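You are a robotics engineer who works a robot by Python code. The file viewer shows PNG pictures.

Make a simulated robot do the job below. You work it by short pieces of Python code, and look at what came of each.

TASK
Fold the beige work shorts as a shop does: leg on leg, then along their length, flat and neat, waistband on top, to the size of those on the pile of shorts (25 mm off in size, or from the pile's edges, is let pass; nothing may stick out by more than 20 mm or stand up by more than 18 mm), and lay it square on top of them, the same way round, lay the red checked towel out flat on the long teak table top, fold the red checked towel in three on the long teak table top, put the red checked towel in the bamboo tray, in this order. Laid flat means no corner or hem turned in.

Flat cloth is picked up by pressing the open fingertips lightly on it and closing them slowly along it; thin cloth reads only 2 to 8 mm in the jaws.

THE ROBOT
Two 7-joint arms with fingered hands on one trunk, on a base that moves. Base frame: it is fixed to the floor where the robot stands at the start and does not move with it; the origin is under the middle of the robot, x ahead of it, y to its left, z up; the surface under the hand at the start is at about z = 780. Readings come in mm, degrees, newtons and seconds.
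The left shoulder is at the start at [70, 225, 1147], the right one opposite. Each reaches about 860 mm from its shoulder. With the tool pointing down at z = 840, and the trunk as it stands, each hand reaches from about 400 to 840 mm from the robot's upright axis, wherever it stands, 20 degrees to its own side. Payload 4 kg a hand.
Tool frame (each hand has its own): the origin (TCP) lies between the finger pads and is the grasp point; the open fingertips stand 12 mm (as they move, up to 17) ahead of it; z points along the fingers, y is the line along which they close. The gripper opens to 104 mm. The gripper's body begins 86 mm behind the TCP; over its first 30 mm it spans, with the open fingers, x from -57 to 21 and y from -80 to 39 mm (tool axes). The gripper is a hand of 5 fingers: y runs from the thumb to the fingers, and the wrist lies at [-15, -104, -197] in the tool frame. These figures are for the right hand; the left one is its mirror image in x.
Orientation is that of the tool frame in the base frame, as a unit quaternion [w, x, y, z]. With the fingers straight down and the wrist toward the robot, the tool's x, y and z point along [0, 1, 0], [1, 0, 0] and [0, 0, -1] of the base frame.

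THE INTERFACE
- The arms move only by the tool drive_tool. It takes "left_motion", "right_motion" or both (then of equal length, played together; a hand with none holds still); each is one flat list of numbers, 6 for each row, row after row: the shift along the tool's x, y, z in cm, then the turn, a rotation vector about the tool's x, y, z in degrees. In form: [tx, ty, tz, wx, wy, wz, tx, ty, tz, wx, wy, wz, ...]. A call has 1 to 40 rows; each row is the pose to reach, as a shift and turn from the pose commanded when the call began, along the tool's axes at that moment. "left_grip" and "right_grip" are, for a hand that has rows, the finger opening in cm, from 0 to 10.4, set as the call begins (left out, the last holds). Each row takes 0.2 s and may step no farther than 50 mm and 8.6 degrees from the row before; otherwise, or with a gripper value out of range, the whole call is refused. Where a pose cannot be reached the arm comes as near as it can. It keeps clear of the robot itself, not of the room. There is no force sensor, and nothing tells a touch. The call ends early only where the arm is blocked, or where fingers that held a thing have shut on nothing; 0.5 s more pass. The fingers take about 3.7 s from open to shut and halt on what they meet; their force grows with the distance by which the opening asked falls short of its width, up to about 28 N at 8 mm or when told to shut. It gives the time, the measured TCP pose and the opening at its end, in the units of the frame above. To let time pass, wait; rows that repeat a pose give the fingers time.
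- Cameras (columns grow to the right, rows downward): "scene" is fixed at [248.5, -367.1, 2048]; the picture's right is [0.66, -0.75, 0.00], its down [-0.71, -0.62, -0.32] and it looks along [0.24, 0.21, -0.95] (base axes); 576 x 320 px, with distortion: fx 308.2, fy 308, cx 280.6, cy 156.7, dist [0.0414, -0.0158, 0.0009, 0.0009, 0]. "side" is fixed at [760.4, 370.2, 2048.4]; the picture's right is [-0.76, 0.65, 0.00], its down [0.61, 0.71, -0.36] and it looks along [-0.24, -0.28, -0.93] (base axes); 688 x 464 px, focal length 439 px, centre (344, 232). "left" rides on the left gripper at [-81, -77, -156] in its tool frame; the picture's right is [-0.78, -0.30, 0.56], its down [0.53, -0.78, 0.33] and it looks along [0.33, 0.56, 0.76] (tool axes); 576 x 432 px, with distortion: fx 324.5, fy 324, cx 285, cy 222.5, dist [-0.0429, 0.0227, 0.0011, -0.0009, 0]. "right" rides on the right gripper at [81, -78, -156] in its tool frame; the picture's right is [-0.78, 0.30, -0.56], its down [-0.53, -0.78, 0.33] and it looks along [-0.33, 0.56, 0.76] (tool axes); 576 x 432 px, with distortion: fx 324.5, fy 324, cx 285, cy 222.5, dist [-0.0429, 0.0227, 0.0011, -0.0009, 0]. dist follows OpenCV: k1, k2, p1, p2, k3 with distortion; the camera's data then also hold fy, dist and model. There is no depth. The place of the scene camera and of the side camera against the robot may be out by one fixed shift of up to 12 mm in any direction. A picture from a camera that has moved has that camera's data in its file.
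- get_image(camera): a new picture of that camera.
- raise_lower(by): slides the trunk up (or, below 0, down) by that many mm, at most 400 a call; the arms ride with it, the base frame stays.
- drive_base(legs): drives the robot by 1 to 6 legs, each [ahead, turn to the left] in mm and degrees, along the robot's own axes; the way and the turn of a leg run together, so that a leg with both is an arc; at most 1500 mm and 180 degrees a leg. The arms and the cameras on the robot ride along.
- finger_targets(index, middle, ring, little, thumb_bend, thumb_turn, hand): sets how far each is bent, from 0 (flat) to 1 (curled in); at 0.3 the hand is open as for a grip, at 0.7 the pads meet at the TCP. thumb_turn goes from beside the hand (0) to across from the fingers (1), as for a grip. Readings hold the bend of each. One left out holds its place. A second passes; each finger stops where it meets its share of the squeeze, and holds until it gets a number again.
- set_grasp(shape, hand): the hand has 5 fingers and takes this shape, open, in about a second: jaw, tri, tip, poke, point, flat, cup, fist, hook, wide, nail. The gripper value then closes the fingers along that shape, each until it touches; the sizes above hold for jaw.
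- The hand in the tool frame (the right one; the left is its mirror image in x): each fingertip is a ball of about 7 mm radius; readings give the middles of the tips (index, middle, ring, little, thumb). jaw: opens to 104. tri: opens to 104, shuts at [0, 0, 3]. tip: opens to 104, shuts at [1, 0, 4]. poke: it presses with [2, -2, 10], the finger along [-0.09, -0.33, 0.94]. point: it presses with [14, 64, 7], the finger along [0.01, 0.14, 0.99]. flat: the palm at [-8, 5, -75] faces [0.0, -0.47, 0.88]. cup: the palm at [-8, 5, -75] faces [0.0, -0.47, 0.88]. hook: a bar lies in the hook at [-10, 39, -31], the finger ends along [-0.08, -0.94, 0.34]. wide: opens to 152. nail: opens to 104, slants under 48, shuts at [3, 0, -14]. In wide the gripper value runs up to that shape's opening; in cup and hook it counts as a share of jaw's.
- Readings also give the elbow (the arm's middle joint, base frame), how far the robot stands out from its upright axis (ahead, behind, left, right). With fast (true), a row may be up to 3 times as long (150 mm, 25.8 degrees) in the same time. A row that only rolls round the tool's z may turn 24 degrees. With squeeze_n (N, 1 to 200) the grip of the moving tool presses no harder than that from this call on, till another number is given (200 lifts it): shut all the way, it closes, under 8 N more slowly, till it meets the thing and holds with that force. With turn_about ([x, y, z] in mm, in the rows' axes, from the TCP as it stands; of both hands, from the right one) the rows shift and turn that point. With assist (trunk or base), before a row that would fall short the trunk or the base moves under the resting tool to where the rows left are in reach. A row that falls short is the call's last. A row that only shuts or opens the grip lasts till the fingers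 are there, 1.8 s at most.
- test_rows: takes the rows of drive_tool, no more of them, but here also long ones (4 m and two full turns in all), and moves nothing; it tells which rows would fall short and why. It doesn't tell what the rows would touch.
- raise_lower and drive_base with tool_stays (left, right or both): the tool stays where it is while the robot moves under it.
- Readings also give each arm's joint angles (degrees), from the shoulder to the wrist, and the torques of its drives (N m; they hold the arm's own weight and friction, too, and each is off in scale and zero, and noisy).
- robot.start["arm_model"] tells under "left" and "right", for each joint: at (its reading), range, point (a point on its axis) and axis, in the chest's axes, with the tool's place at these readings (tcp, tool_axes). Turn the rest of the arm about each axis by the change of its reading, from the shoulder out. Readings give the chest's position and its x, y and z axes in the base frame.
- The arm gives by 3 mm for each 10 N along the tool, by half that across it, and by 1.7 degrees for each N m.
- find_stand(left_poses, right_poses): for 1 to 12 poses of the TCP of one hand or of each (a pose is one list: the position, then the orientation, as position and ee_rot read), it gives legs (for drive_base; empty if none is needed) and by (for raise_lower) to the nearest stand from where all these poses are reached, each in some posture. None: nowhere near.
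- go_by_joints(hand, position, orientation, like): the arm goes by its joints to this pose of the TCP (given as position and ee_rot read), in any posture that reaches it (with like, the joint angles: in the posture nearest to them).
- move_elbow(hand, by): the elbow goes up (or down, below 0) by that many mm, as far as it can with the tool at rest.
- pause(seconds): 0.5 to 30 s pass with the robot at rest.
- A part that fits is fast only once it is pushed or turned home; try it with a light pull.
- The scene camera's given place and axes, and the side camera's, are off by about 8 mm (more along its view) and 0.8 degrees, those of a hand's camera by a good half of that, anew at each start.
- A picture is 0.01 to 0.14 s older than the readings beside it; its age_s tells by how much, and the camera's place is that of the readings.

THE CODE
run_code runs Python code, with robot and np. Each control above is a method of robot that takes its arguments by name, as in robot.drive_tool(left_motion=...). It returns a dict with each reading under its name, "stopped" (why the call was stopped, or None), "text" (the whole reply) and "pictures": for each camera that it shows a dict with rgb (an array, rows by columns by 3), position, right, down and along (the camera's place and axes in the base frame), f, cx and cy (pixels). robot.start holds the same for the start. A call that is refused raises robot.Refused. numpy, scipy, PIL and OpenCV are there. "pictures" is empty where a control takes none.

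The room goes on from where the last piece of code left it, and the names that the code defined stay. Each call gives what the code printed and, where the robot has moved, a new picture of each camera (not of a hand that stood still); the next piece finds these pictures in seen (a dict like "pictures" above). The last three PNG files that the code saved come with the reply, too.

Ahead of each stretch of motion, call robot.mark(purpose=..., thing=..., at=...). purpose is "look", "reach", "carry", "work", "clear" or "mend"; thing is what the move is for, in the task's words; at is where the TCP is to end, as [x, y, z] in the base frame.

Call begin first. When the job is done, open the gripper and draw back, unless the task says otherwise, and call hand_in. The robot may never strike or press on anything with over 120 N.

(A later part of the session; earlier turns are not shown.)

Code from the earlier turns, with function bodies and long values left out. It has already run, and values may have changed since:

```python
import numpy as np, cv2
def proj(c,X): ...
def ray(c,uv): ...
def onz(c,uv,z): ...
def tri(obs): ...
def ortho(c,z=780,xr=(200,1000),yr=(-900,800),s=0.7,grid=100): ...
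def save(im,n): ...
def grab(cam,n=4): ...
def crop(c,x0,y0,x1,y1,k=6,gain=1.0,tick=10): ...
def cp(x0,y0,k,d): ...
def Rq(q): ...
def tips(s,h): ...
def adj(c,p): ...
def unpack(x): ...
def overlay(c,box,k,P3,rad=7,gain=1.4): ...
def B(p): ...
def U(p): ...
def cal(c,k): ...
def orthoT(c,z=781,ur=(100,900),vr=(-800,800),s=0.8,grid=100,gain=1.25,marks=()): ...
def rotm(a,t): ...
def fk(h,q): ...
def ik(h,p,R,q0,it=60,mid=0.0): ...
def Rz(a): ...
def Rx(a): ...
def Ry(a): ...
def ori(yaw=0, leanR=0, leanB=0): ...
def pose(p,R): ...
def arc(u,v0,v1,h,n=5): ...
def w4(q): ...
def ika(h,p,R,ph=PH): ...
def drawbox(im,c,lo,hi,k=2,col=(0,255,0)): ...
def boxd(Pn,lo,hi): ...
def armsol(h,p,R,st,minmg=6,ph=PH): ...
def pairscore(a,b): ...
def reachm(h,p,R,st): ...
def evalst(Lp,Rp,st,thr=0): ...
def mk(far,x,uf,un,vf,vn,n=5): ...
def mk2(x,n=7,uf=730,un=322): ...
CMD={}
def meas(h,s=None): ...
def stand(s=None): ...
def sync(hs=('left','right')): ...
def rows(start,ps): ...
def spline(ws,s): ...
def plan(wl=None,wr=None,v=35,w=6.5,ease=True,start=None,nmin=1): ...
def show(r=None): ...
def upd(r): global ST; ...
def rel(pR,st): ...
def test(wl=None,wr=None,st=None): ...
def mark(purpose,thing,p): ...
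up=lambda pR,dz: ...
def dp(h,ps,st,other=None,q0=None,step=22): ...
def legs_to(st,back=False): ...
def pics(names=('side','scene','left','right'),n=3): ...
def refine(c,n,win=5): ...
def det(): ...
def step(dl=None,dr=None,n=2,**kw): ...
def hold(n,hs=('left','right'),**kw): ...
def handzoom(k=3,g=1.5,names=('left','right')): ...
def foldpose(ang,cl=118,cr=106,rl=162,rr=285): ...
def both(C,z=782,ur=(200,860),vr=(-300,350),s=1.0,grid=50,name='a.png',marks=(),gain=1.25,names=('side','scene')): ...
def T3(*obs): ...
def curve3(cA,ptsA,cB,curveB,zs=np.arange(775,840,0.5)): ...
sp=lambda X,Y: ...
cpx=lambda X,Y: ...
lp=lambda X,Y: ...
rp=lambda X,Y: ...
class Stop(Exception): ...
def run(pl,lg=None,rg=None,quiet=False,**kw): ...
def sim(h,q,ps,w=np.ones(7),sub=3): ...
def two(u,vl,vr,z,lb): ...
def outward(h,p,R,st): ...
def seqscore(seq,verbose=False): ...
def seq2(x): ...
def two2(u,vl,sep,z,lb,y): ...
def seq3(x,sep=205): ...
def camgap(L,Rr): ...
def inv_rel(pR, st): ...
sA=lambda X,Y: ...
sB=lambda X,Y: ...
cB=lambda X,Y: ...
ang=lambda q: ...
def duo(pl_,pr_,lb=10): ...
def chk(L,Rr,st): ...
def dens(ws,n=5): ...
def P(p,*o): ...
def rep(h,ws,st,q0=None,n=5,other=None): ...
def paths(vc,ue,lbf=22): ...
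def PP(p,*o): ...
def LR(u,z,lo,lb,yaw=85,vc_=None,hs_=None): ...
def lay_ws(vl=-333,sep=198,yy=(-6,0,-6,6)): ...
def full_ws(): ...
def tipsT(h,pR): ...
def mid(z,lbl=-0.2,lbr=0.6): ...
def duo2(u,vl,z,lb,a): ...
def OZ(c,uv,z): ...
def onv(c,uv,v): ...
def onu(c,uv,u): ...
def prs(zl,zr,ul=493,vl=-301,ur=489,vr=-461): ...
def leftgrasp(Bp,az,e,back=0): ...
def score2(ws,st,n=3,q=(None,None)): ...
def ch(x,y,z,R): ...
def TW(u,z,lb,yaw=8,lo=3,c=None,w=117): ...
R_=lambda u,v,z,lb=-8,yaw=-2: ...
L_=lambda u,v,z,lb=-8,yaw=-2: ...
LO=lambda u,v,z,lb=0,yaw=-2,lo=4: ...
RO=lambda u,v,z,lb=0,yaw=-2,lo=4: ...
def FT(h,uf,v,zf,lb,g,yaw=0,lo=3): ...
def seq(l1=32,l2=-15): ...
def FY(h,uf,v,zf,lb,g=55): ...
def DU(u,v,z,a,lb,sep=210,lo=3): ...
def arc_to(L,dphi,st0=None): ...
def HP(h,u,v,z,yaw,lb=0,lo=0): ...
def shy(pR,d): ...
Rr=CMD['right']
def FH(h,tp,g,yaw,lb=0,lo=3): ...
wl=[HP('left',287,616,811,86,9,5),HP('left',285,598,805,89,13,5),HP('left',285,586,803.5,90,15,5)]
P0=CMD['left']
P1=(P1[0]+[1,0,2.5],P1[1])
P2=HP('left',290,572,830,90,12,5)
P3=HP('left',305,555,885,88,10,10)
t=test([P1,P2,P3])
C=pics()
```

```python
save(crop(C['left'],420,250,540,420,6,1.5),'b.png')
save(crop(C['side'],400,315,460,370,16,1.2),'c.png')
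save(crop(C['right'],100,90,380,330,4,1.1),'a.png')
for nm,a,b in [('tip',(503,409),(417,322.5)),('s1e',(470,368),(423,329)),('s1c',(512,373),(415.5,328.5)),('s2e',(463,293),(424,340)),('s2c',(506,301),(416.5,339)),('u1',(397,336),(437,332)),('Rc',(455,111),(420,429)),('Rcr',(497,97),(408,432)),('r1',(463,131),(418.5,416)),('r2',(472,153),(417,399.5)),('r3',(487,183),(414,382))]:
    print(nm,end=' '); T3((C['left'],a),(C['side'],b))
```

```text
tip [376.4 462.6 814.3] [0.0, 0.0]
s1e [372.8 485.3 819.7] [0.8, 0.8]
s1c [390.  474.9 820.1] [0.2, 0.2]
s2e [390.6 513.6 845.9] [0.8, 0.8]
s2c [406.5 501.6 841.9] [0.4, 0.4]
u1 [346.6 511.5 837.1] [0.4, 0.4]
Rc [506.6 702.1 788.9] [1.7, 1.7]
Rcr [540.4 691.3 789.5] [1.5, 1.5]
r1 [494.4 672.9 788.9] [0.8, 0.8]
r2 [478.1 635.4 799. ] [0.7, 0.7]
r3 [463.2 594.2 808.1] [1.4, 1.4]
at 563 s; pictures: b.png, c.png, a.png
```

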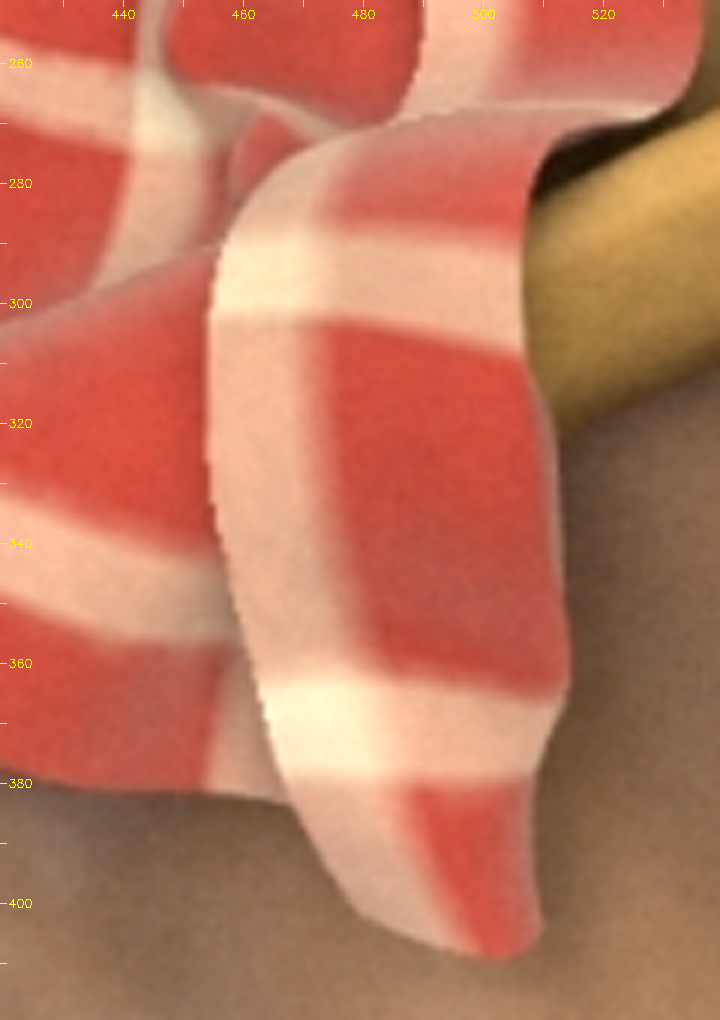

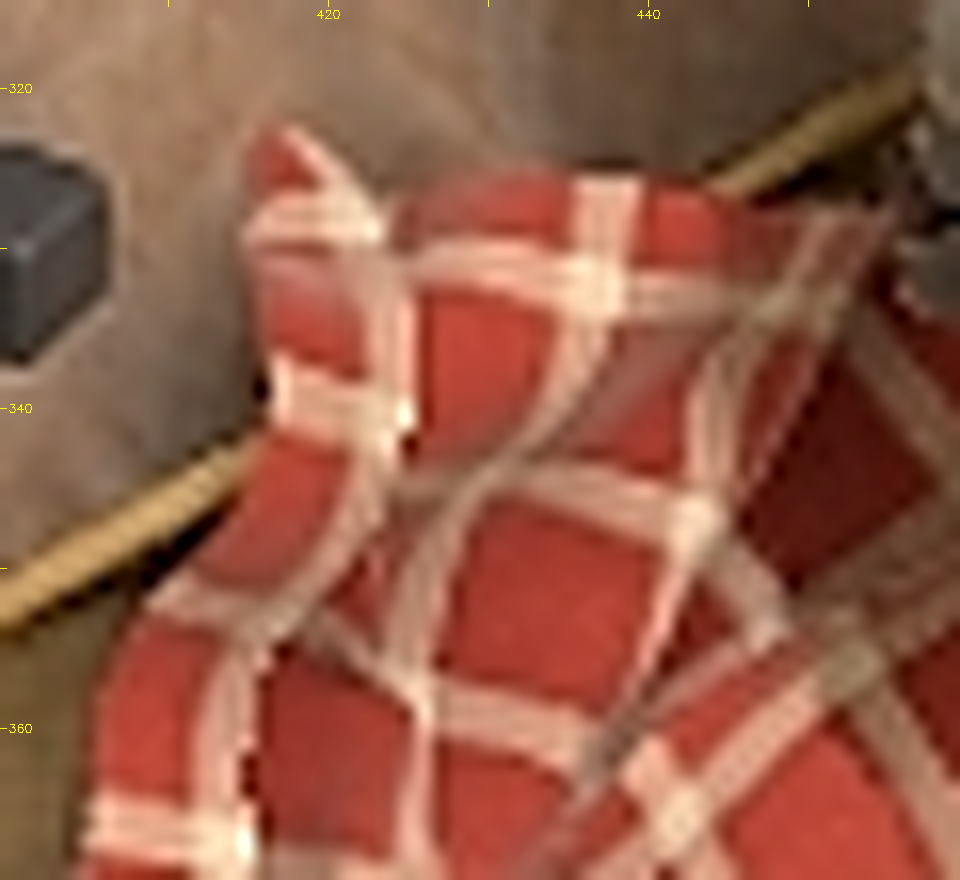

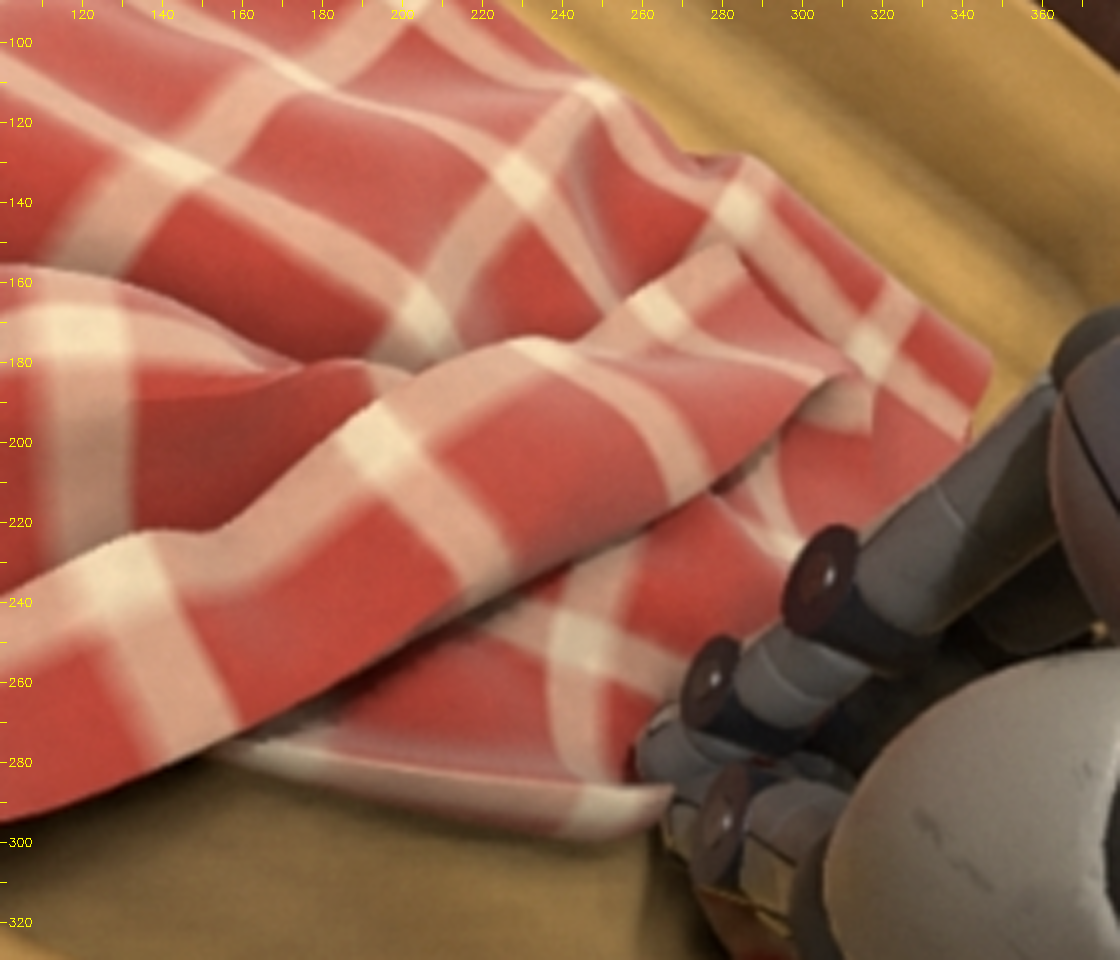

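```python
def TH_(h,tp,g,yaw,lb=0,lo=3):
    R=HP(h,0,0,0,yaw,lb,lo)[1]; return (np.array(tp,float)-R@np.array([0,-g/2-8,3.0]),R)
for yaw,lb,lo in [(62,25,3),(62,35,3),(62,45,3),(55,35,8),(55,45,8),(45,45,3),(62,35,12)]:
    ws=[CMD['left'],HP('left',335,480,885,(88+yaw)/2,(10+lb)/2,8),TH_('left',(355,440,805),30,yaw,lb,lo),TH_('left',(372,476,805),30,yaw,lb,lo),HP('left',360,490,870,yaw-10,lb-5,lo),HP('left',315,570,925,35,20,0),HP('left',290,660,890,18,20,-3),HP('left',283,722,808,10,20,-5)]
    print(yaw,lb,lo,score2([(w,Rr) for w in ws],stand()),score2([(w,Rr) for w in ws[:4]],stand()),round(min(camgap(w,Rr) for w in ws)), (ws[3][0]+ws[3][1]@[15,-104,-197]).round(0))
```

```text
62 25 3 (25, 48, 73) (24, 56, 118) 135 [276. 349. 951.]
62 35 3 (19, 51, 73) (18, 57, 118) 135 [265. 329. 922.]
62 45 3 (13, 56, 73) (11, 61, 110) 135 [257. 313. 888.]
55 35 8 (33, 54, 73) (31, 60, 118) 135 [235. 354. 919.]
55 45 8 (23, 59, 73) (22, 64, 118) 135 [225. 340. 886.]
45 45 3 (25, 55, 73) (24, 59, 118) 135 [214. 354. 888.]
62 35 12 (29, 59, 73) (28, 65, 118) 135 [239. 346. 916.]
at 563 s; pictures: none, as the robot has not moved
```

```python
Pg=TH_('left',(351,440,801),56,56,43,7)
wl=[HP('left',330,490,900,74,24,10),HP('left',352,455,862,60,38,8),Pg]
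ws=[CMD['left']]+wl+[TH_('left',(374,480,800),56,56,43,7)]
print(Pg[0],score2([(w,Rr) for w in ws],stand()),round(min(camgap(w,Rr) for w in ws)))
for w in wl: print((w[0]+w[1]@np.array([[0,-36,3],[-6,35,3],[28,36,0],[43,34,-19],[0,-60,-70],[0,-80,-86],[15,-104,-197],[-81,-77,-156]]).T.T.T if False else np.array([[0,-36,3],[-6,35,3],[28,36,0],[43,34,-19],[0,-60,-70],[0,-80,-86],[15,-104,-197],[-81,-77,-156]])@w[1].T+w[0]).round(0).tolist())
t=test(wl)
if 'short' not in t:
    mark('mend','red checked towel',Pg[0])
    run(plan(wl,v=24,w=6),lg=56)
C1=C; C=pics()
save(crop(C['left'],190,130,450,390,4,1.5),'b.png')
save(crop(C['side'],395,285,475,365,11,1.2),'c.png')
```

```text
[364.3 460.3 827.7] (28, 56, 118) 135
[[322.0, 459.0, 883.0], [345.0, 520.0, 912.0], [313.0, 531.0, 910.0], [293.0, 528.0, 924.0], [295.0, 414.0, 939.0], [286.0, 391.0, 945.0], [235.0, 337.0, 1033.0], [342.0, 342.0, 1022.0]]
[[339.0, 432.0, 837.0], [372.0, 477.0, 882.0], [343.0, 496.0, 881.0], [322.0, 494.0, 893.0], [299.0, 382.0, 880.0], [284.0, 361.0, 880.0], [215.0, 302.0, 950.0], [321.0, 285.0, 945.0]]
[[351.0, 440.0, 801.0], [385.0, 479.0, 850.0], [357.0, 500.0, 850.0], [336.0, 498.0, 861.0], [306.0, 389.0, 838.0], [290.0, 369.0, 836.0], [216.0, 310.0, 898.0], [321.0, 286.0, 896.0]]
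every row is in reach
left fingertips at the last pose, as now bent (base frame): [[475.0, 370.0, 838.0], [465.0, 383.0, 836.0], [453.0, 394.0, 838.0], [437.0, 403.0, 846.0], [452.0, 357.0, 814.0]]
t 565.2 stopped None stand [  57.9  121.3   65.4 1249.7]
  left [364.  460.6 827.6] err [-0.3  0.2 -0.1] 0.2 gap 54.4 elbow [  -6.  490. 1021.] q [  48.    1. -117.   89.  -35.  -89.  116.]
  right [529.9 577.4 808.2] err [-0.1  0.4  0.2] 0.3 gap 0.0 elbow [ 559.  145. 1062.] q [ 38.  45. -56.  80.  57. -33.   5.]
at 565 s; pictures: scene, left, side, b.png, c.png
```

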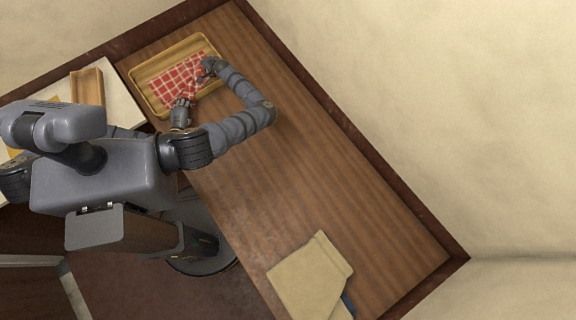

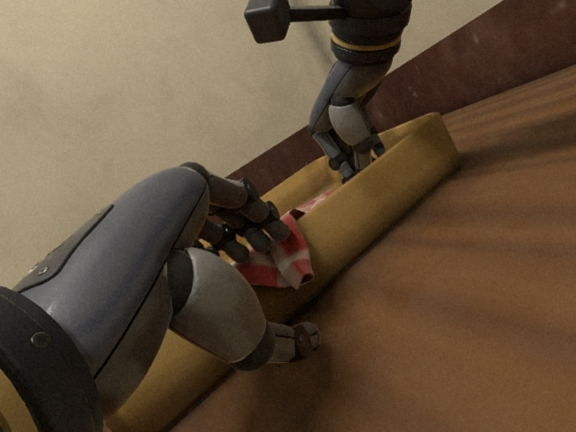

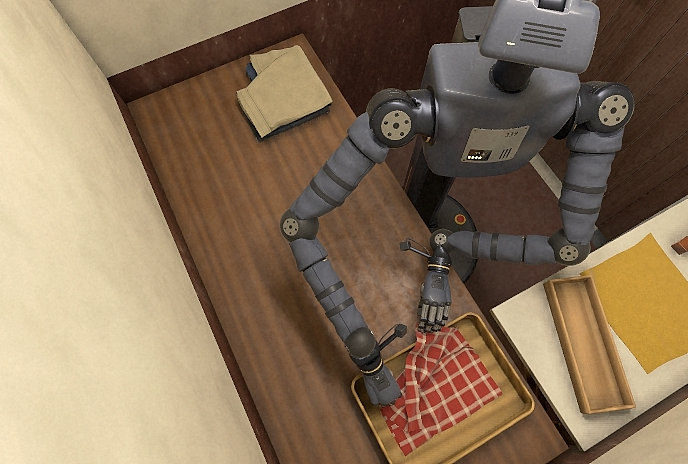

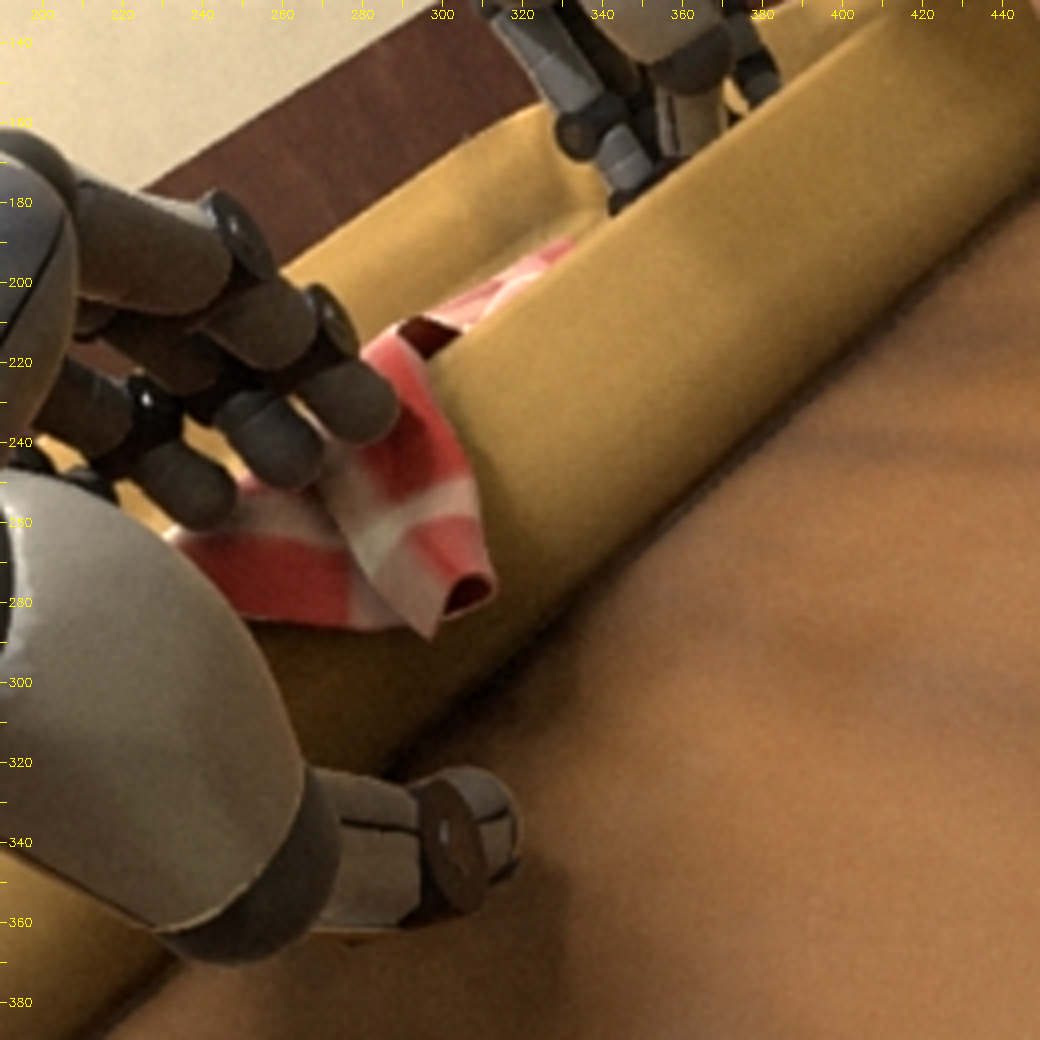

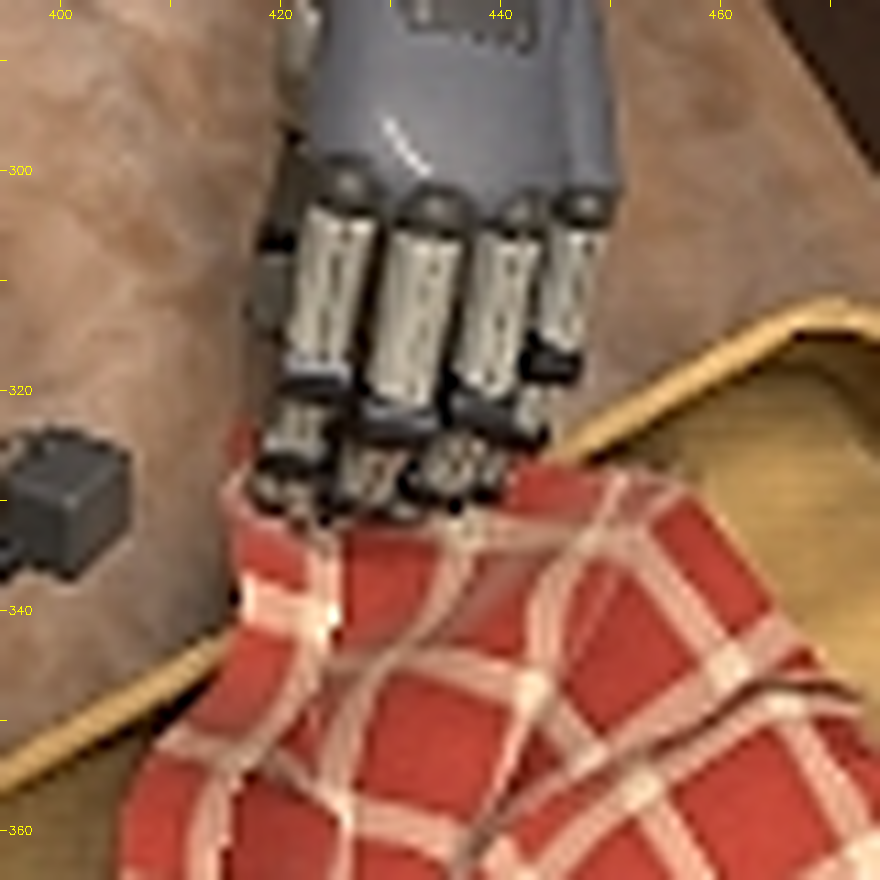

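```python
for nm,a,b in [('corner',(297,289),(479,402)),('looptop',(306,273),(503,409)),('s1e',(284,267),(474,371)),('s1c',(307,254),(512,372)),('under s',(277,285),(453,381)),('under s2',(277,266),(456,357))]:
    print(nm,end=' '); T3((C['left'],a),(C1['left'],b))
print(tipsT('left',meas('left')).round(0))
save(crop(C['left'],240,200,340,310,9,1.9),'b.png')
```

```text
corner [369.3 469.4 811.1] [1.3, 1.3]
looptop [377.5 461.8 818.6] [1.5, 1.5]
s1e [374.4 481.7 823.8] [0.6, 0.6]
s1c [390.5 474.5 823.2] [0.6, 0.6]
under s [362.9 482.5 816.9] [1.4, 1.4]
under s2 [371.6 491.  824.5] [2.1, 2.1]
[[385. 480. 849.]
 [371. 490. 848.]
 [357. 500. 848.]
 [340. 504. 858.]
 [351. 441. 801.]]
at 565 s; pictures: b.png
```

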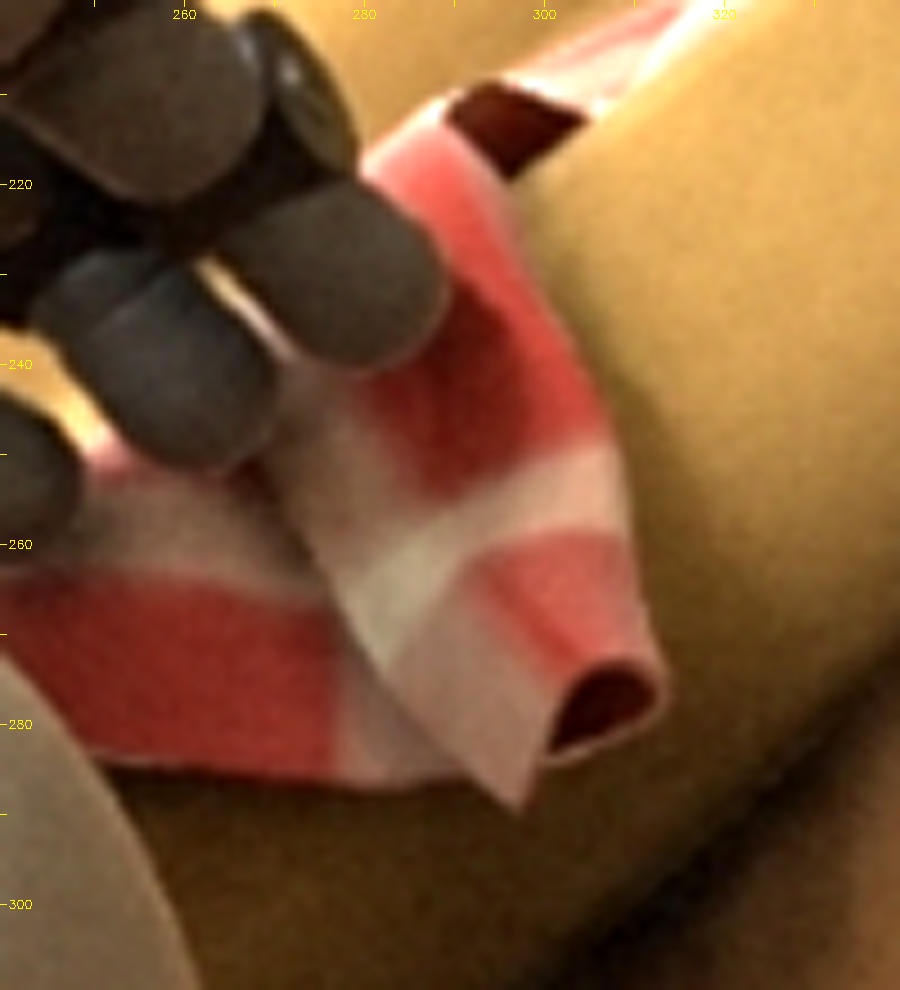

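```python
wl=[TH_('left',(362,452,800),70,57,43,6),TH_('left',(377,474,802),70,58,43,5),TH_('left',(376,473,818),70,58,43,5),TH_('left',(373.5,469,833),70,58,43,5)]
print(score2([(w,Rr) for w in [CMD['left']]+wl],stand()))
t=test(wl)
if 'short' not in t:
    mark('mend','red checked towel',wl[-1][0])
    run(plan(wl,v=8,w=3),lg=70)
C1=C; C=pics()
save(crop(C['left'],190,170,430,410,4,1.7),'b.png')
print(tipsT('left',meas('left')).round(0))
```

```text
(24, 34, 118)
every row is in reach
left fingertips at the last pose, as now bent (base frame): [[516.0, 407.0, 886.0], [505.0, 420.0, 885.0], [492.0, 431.0, 886.0], [477.0, 437.0, 896.0], [475.0, 375.0, 838.0]]
t 567.8 stopped None stand [  57.8  121.4   65.4 1249.4]
  left [388.3 494.7 864.6] err [-0.6  0.6  0.1] 0.2 gap 70.1 elbow [   0.  495. 1029.] q [  49.    0. -109.   89.  -32.  -87.  109.]
  right [529.9 577.4 808.1] err [-0.1  0.4  0.1] 0.3 gap 0.0 elbow [ 559.  145. 1062.] q [ 38.  45. -56.  81.  57. -33.   5.]
[[411. 518. 890.]
 [397. 529. 889.]
 [382. 537. 892.]
 [365. 538. 899.]
 [373. 470. 833.]]
at 568 s; pictures: scene, left, side, b.png
```

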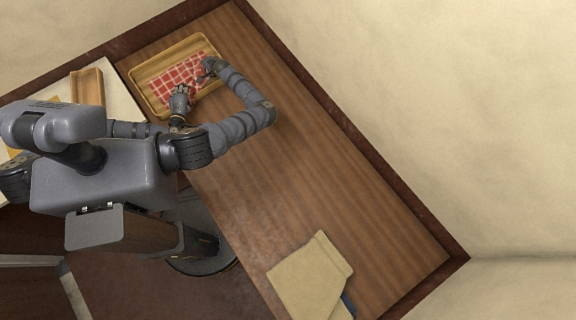

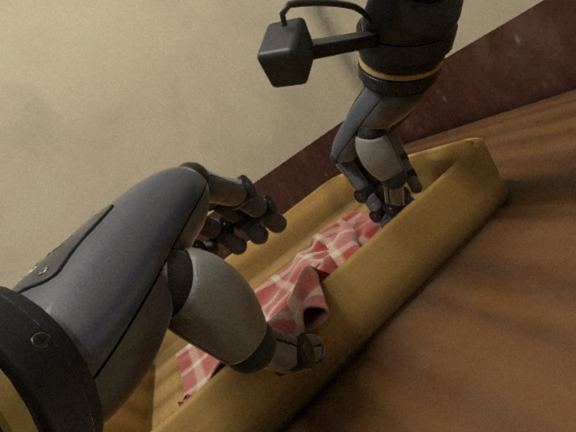

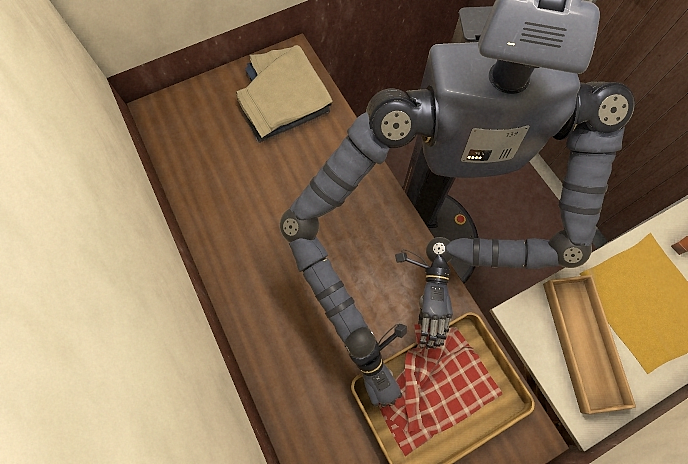

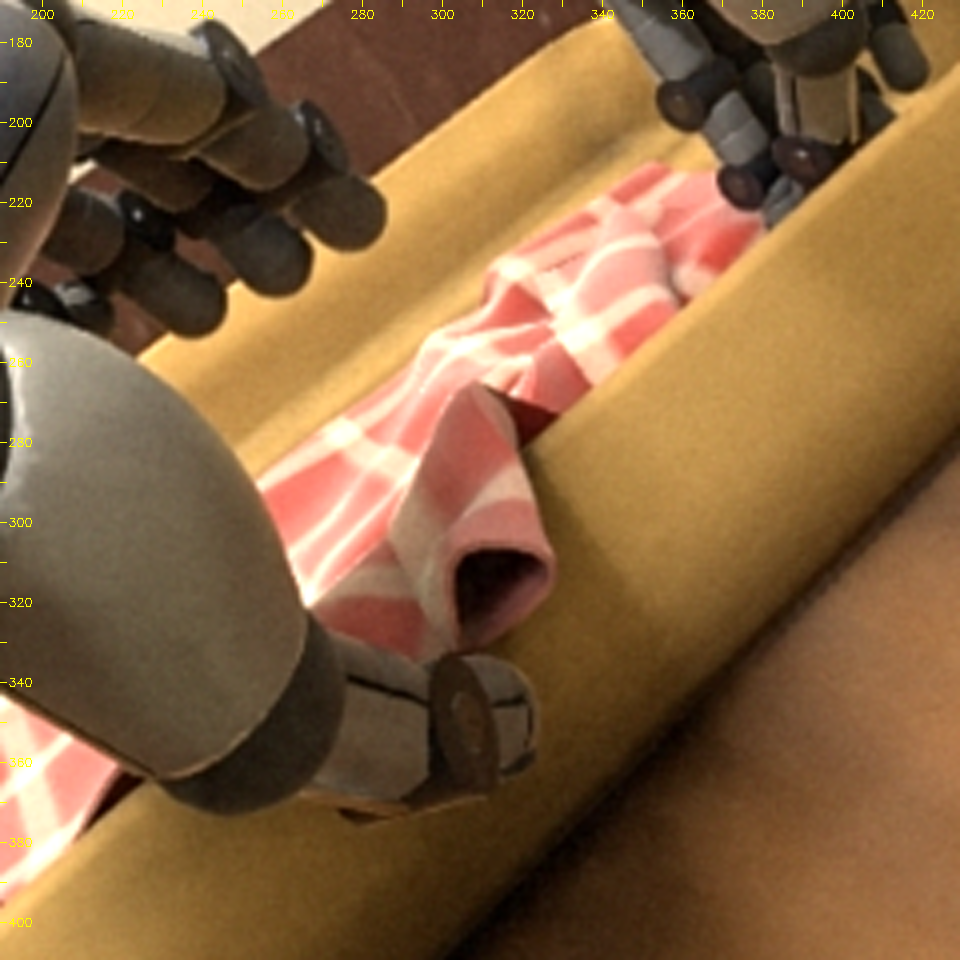

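```python
def rayT(c,uv):
    a=U(onz(c,uv,700)); o=U(c['position']); d=np.ravel(a)-o; return o,d/np.linalg.norm(d)
def intool(h,c,uv,x):
    p,R=meas(h); o,d=rayT(c,uv); o=R.T@(o-p); d=R.T@d; t=(x-o[0])/d[0]; q=o+t*d
    return q.round(1),(p+R@q).round(1)
for uv in [(313,316),(305,333),(326,312),(306,307),(308,266),(288,303),(320,297),(312,347)]:
    print(uv,[intool('left',C['left'],uv,x) for x in (0,-8)])
save(crop(C['left'],260,250,350,370,8,2.0),'b.png')
save(crop(C['scene'],160,70,215,125,14,1.3),'a.png')
save(crop(C['side'],395,300,475,380,11,1.2),'c.png')
```

```text
(313, 316) [(array([  0. , -22.4,  23.9]), array([390.1, 493.5, 831.9])), (array([ -8. , -28.1,   6.5]), array([386.8, 476.1, 841.2]))]
(305, 333) [(array([  0. , -34.6,   6.1]), array([377.6, 476.5, 836.5])), (array([ -8. , -39.1,  -9.6]), array([375.5, 460.7, 845.4]))]
(326, 312) [(array([  0. , -17. ,  46.1]), array([401.9, 508.5, 819.5])), (array([ -8. , -23.2,  26.5]), array([397.4, 489.7, 830. ]))]
(306, 307) [(array([  0. , -17.1,  18.8]), array([389.9, 494.1, 839.3])), (array([ -8. , -23.3,   1.8]), array([386.6, 476.6, 847.9]))]
(308, 266) [(array([ 0. , 19.8, 46.2]), array([416.1, 531.4, 844.5])), (array([-8. , 10. , 26.6]), array([410.3, 510.3, 852.6]))]
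(288, 303) [(array([  0. , -17.5,  -1.8]), array([380.7, 482.9, 854. ])), (array([ -8. , -23.7, -16.8]), array([378.3, 466.5, 861.2]))]
(320, 297) [(array([ 0. , -5.7, 45.9]), array([406.2, 515.4, 827.3])), (array([ -8. , -13. ,  26.3]), array([401.3, 495.9, 837.1]))]
(312, 347) [(array([  0. , -42.4,   8.6]), array([375.7, 473. , 829.4])), (array([ -8. , -46.2,  -7.4]), array([373.7, 457.5, 838.9]))]
at 568 s; pictures: b.png, a.png, c.png
```

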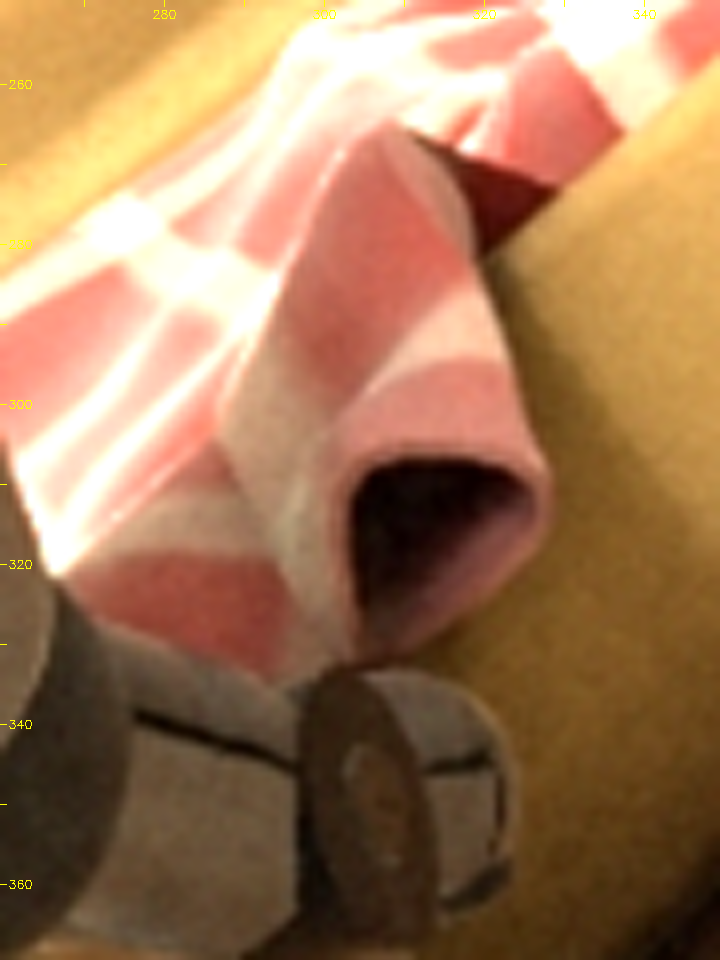

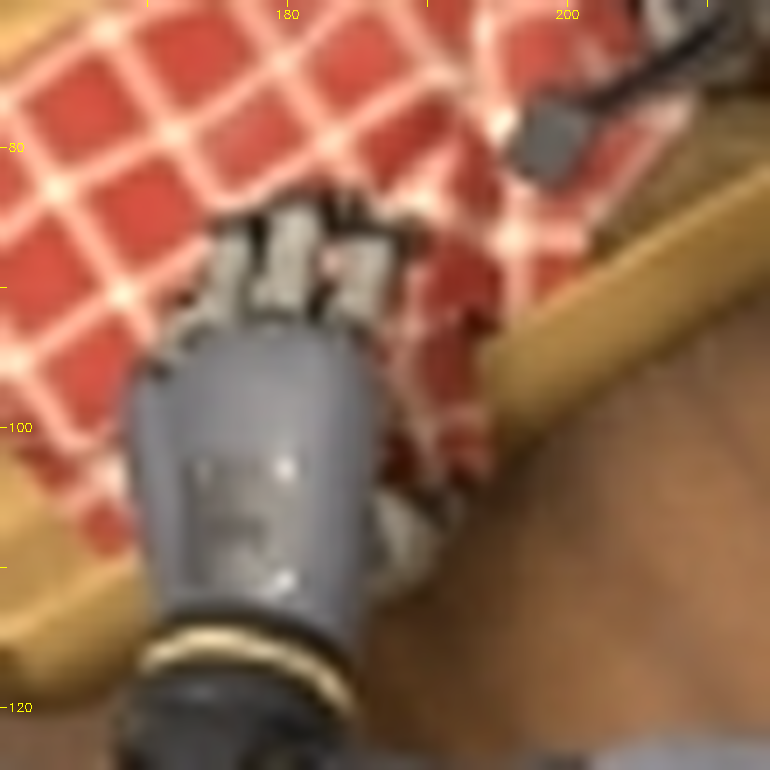

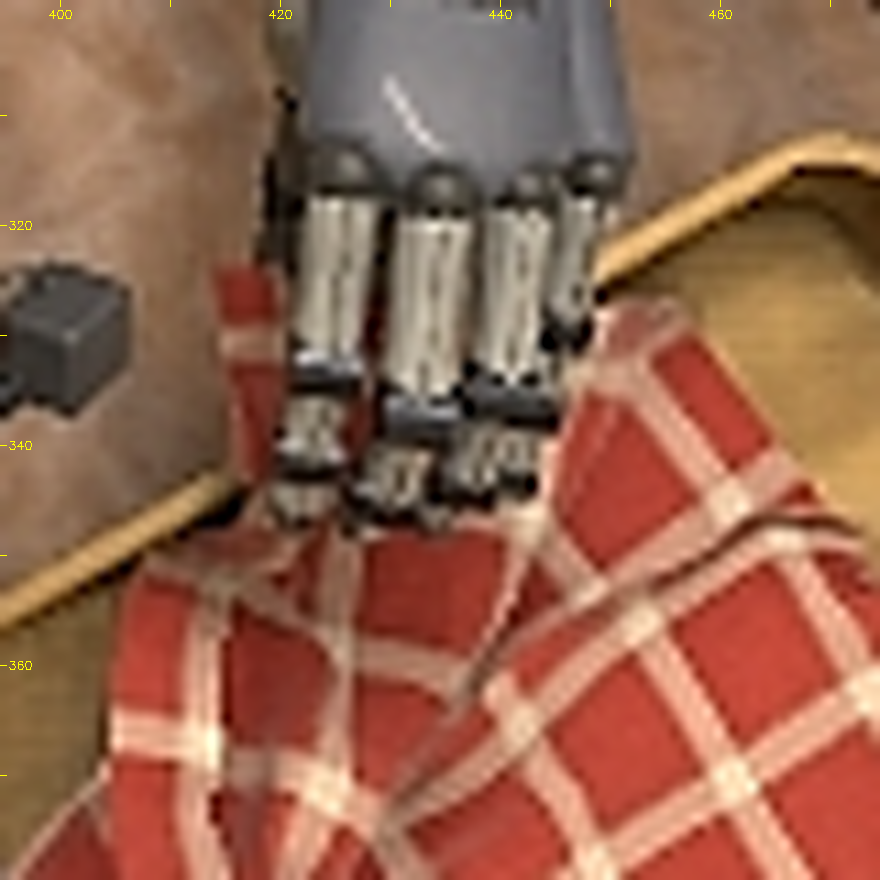

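```python
wl=[TH_('left',(374,468,851),70,56,50,6),TH_('left',(385,475,842),62,56,50,6)]
print(score2([(w,Rr) for w in [CMD['left']]+wl],stand()))
t=test(wl)
if 'short' not in t:
    run(plan(wl[:1],v=8,w=3),quiet=True)
    run(plan(wl[1:],v=5,w=3),lg=62)
C1=C; C=pics()
save(crop(C['left'],230,220,380,390,6,1.9),'b.png')
save(crop(C['side'],395,300,475,380,11,1.2),'c.png')
print(tipsT('left',meas('left')).round(0))
```

```text
(27, 28, 118)
every row is in reach
left fingertips at the last pose, as now bent (base frame): [[526.0, 405.0, 904.0], [516.0, 419.0, 903.0], [503.0, 431.0, 904.0], [487.0, 436.0, 911.0], [482.0, 372.0, 840.0]]
t 570.7 stopped None stand [  57.7  121.3   65.4 1249.3]
  left [396.8 494.5 874.5] err [-0.7  0.5  0.7] 0.3 gap 60.9 elbow [   4.  494. 1031.] q [  50.   -0. -112.   86.  -40.  -87.  113.]
  right [529.9 577.5 808.2] err [-0.1  0.5  0.2] 0.3 gap 0.0 elbow [ 559.  145. 1062.] q [ 38.  45. -56.  81.  57. -33.   5.]
[[417. 513. 902.]
 [404. 524. 900.]
 [389. 533. 901.]
 [373. 536. 912.]
 [385. 476. 843.]]
at 571 s; pictures: scene, left, side, b.png, c.png
```

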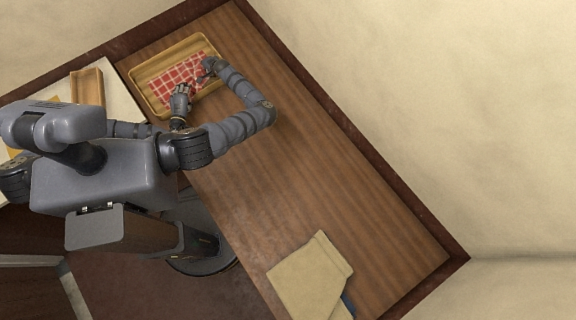

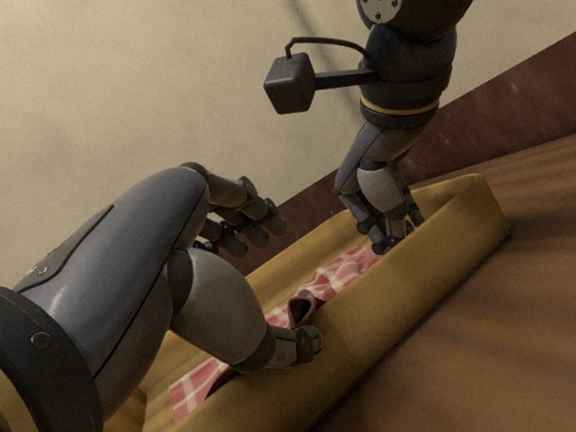

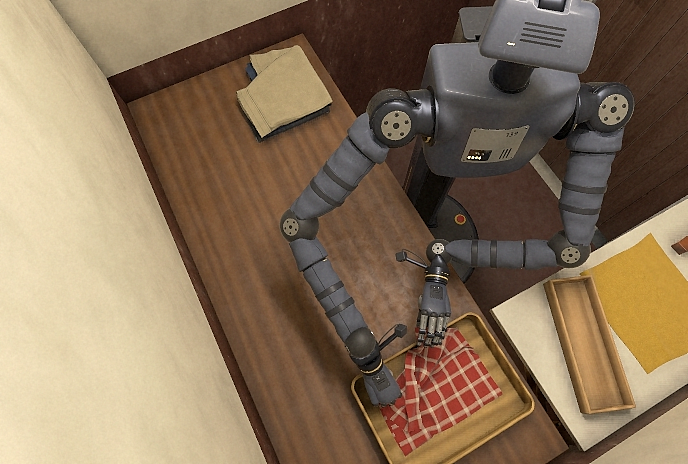

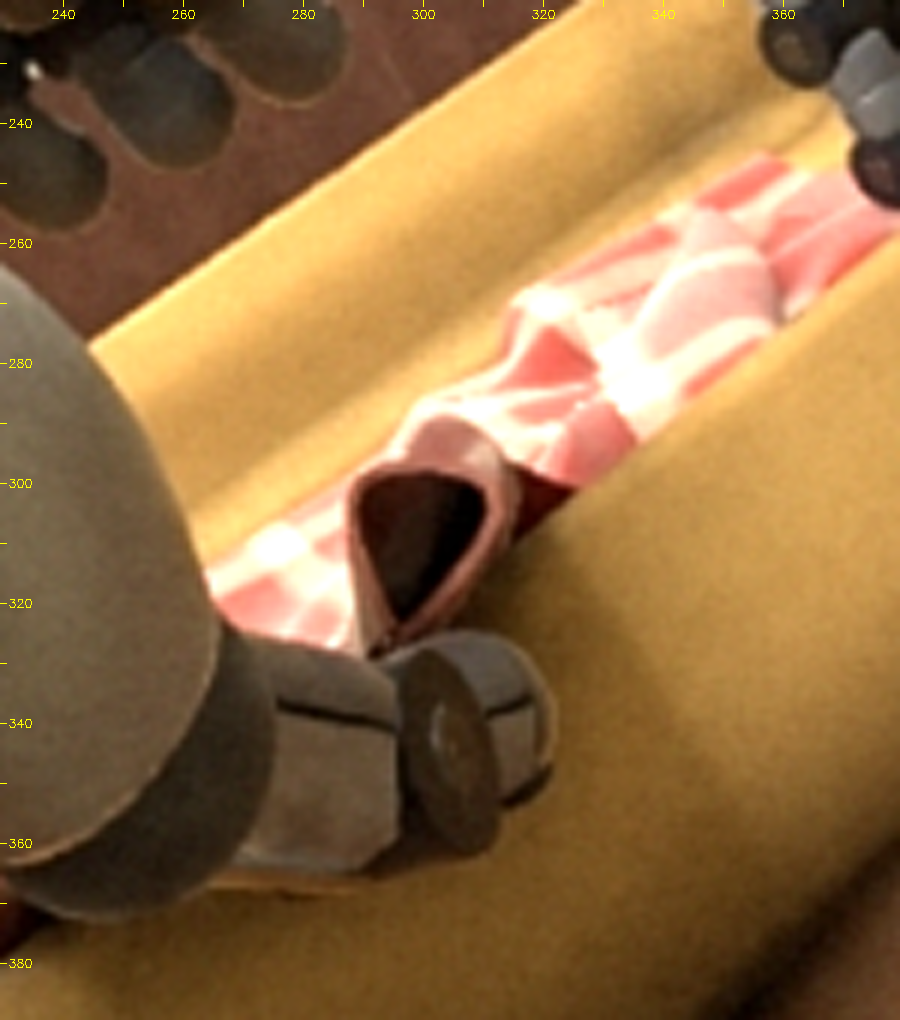

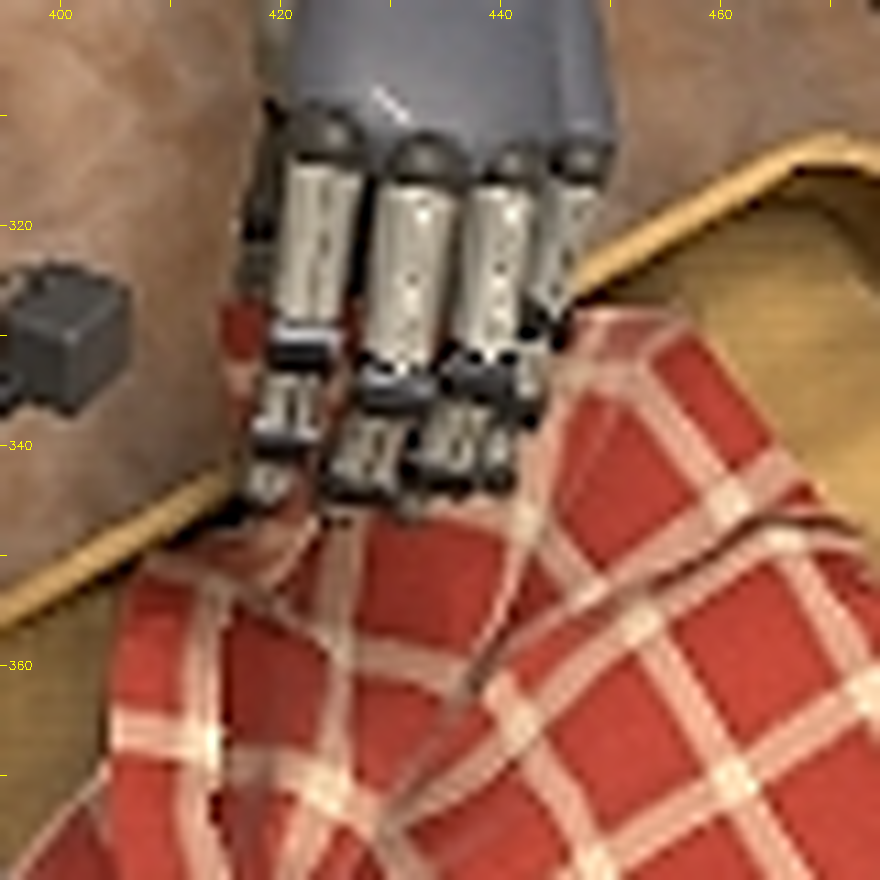

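```python
def lin(a,b,t): return np.array(a,float)*(1-t)+np.array(b,float)*t
n=8
ps=[TH_('left',lin((385,475,842),(382.5,479,842),k/n),62+(18-62)*k/n,56,50,6) for k in range(1,n+1)]
run({'left':ps},lg=18)
C1=C; C=pics(('left','side'))
save(crop(C['left'],230,220,380,390,6,1.9),'b.png')
print(tipsT('left',meas('left')).round(0))
```

```text
t 572.7 stopped None stand [  57.7  121.3   65.4 1249.3]
  left [386.5 486.8 856.7] err [-0.6  0.4 -0.2] 0.2 gap 17.4 elbow [  -1.  488. 1021.] q [  48.   -0. -113.   85.  -42.  -87.  114.]
  right [529.9 577.4 808.2] err [-0.1  0.4  0.2] 0.3 gap 0.0 elbow [ 559.  145. 1062.] q [ 38.  45. -56.  81.  57. -33.   5.]
[[399. 494. 866.]
 [385. 504. 866.]
 [370. 513. 868.]
 [354. 515. 876.]
 [382. 479. 842.]]
at 573 s; pictures: scene, left, side, b.png
```

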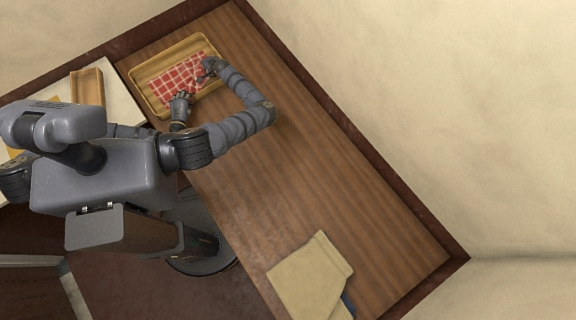

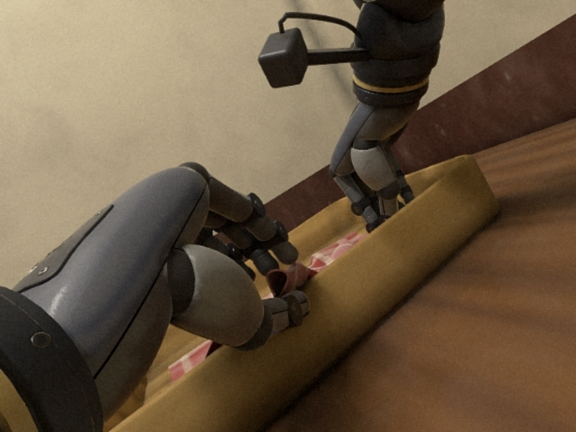

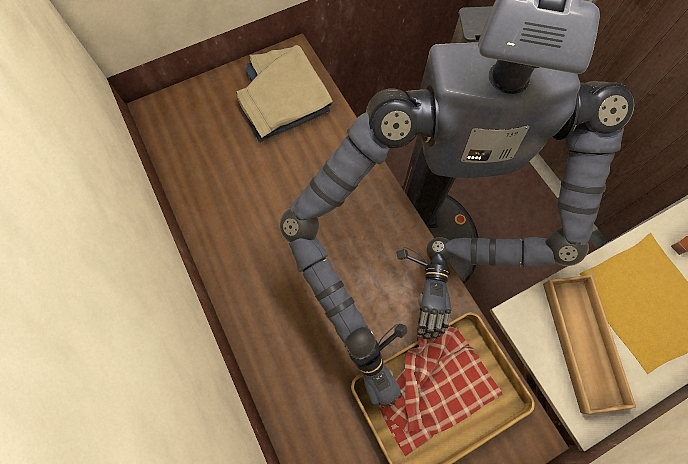

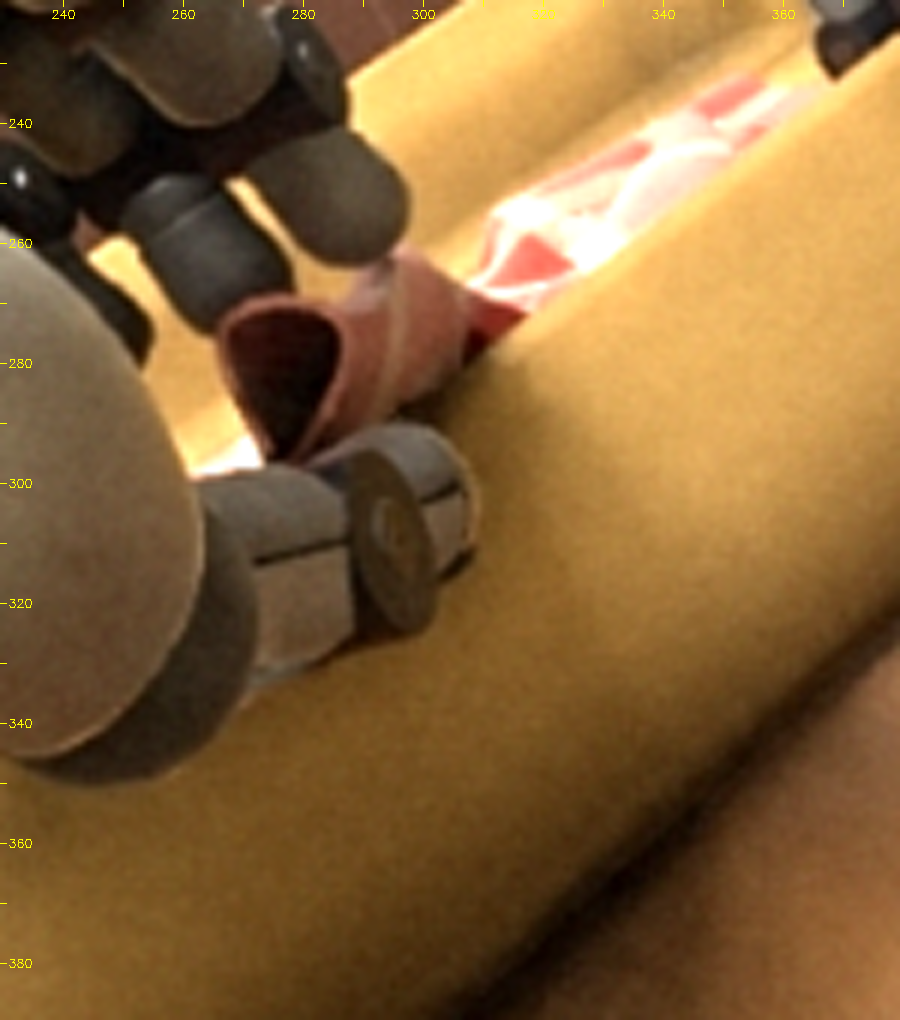

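```python
def rollz(pR,a,pt=(0,0,0)):
    pt=np.array(pt,float); R2=pR[1]@Rz(a); return (pR[0]+pR[1]@pt-R2@pt,R2)
P0=CMD['left']
Pr=rollz(P0,-28,(-4,0,0))
print(score2([(w,Rr) for w in [P0,rollz(P0,-14,(-4,0,0)),Pr]],stand()),camgap(Pr,Rr),tipsT('left',Pr).round(0))
t=test([Pr])
if 'short' not in t:
    run(plan([Pr],w=7),quiet=False)
C1=C; C=pics(('left','side'))
save(crop(C['left'],230,220,380,390,6,1.9),'b.png')
```

```text
(10, 43, 109) 182.77760868371035 [[393. 498. 865.]
 [378. 502. 859.]
 [362. 506. 855.]
 [344. 504. 858.]
 [389. 473. 843.]]
every row is in reach
left fingertips at the last pose, as now bent (base frame): [[497.0, 394.0, 867.0], [484.0, 403.0, 859.0], [468.0, 410.0, 855.0], [450.0, 413.0, 859.0], [487.0, 372.0, 843.0]]
t 574.5 stopped None stand [  57.8  121.4   65.4 1249.2]
  left [386.4 485.4 855.3] err [-0.4  0.4 -0.2] 0.2 gap 17.4 elbow [ -7. 407. 965.] q [ 30.  -5. -92.  78. -52. -90. 122.]
  right [529.9 577.5 808.2] err [-0.1  0.5  0.2] 0.3 gap 0.0 elbow [ 559.  145. 1062.] q [ 38.  45. -56.  81.  57. -33.   5.]
at 574 s; pictures: scene, left, side, b.png
```

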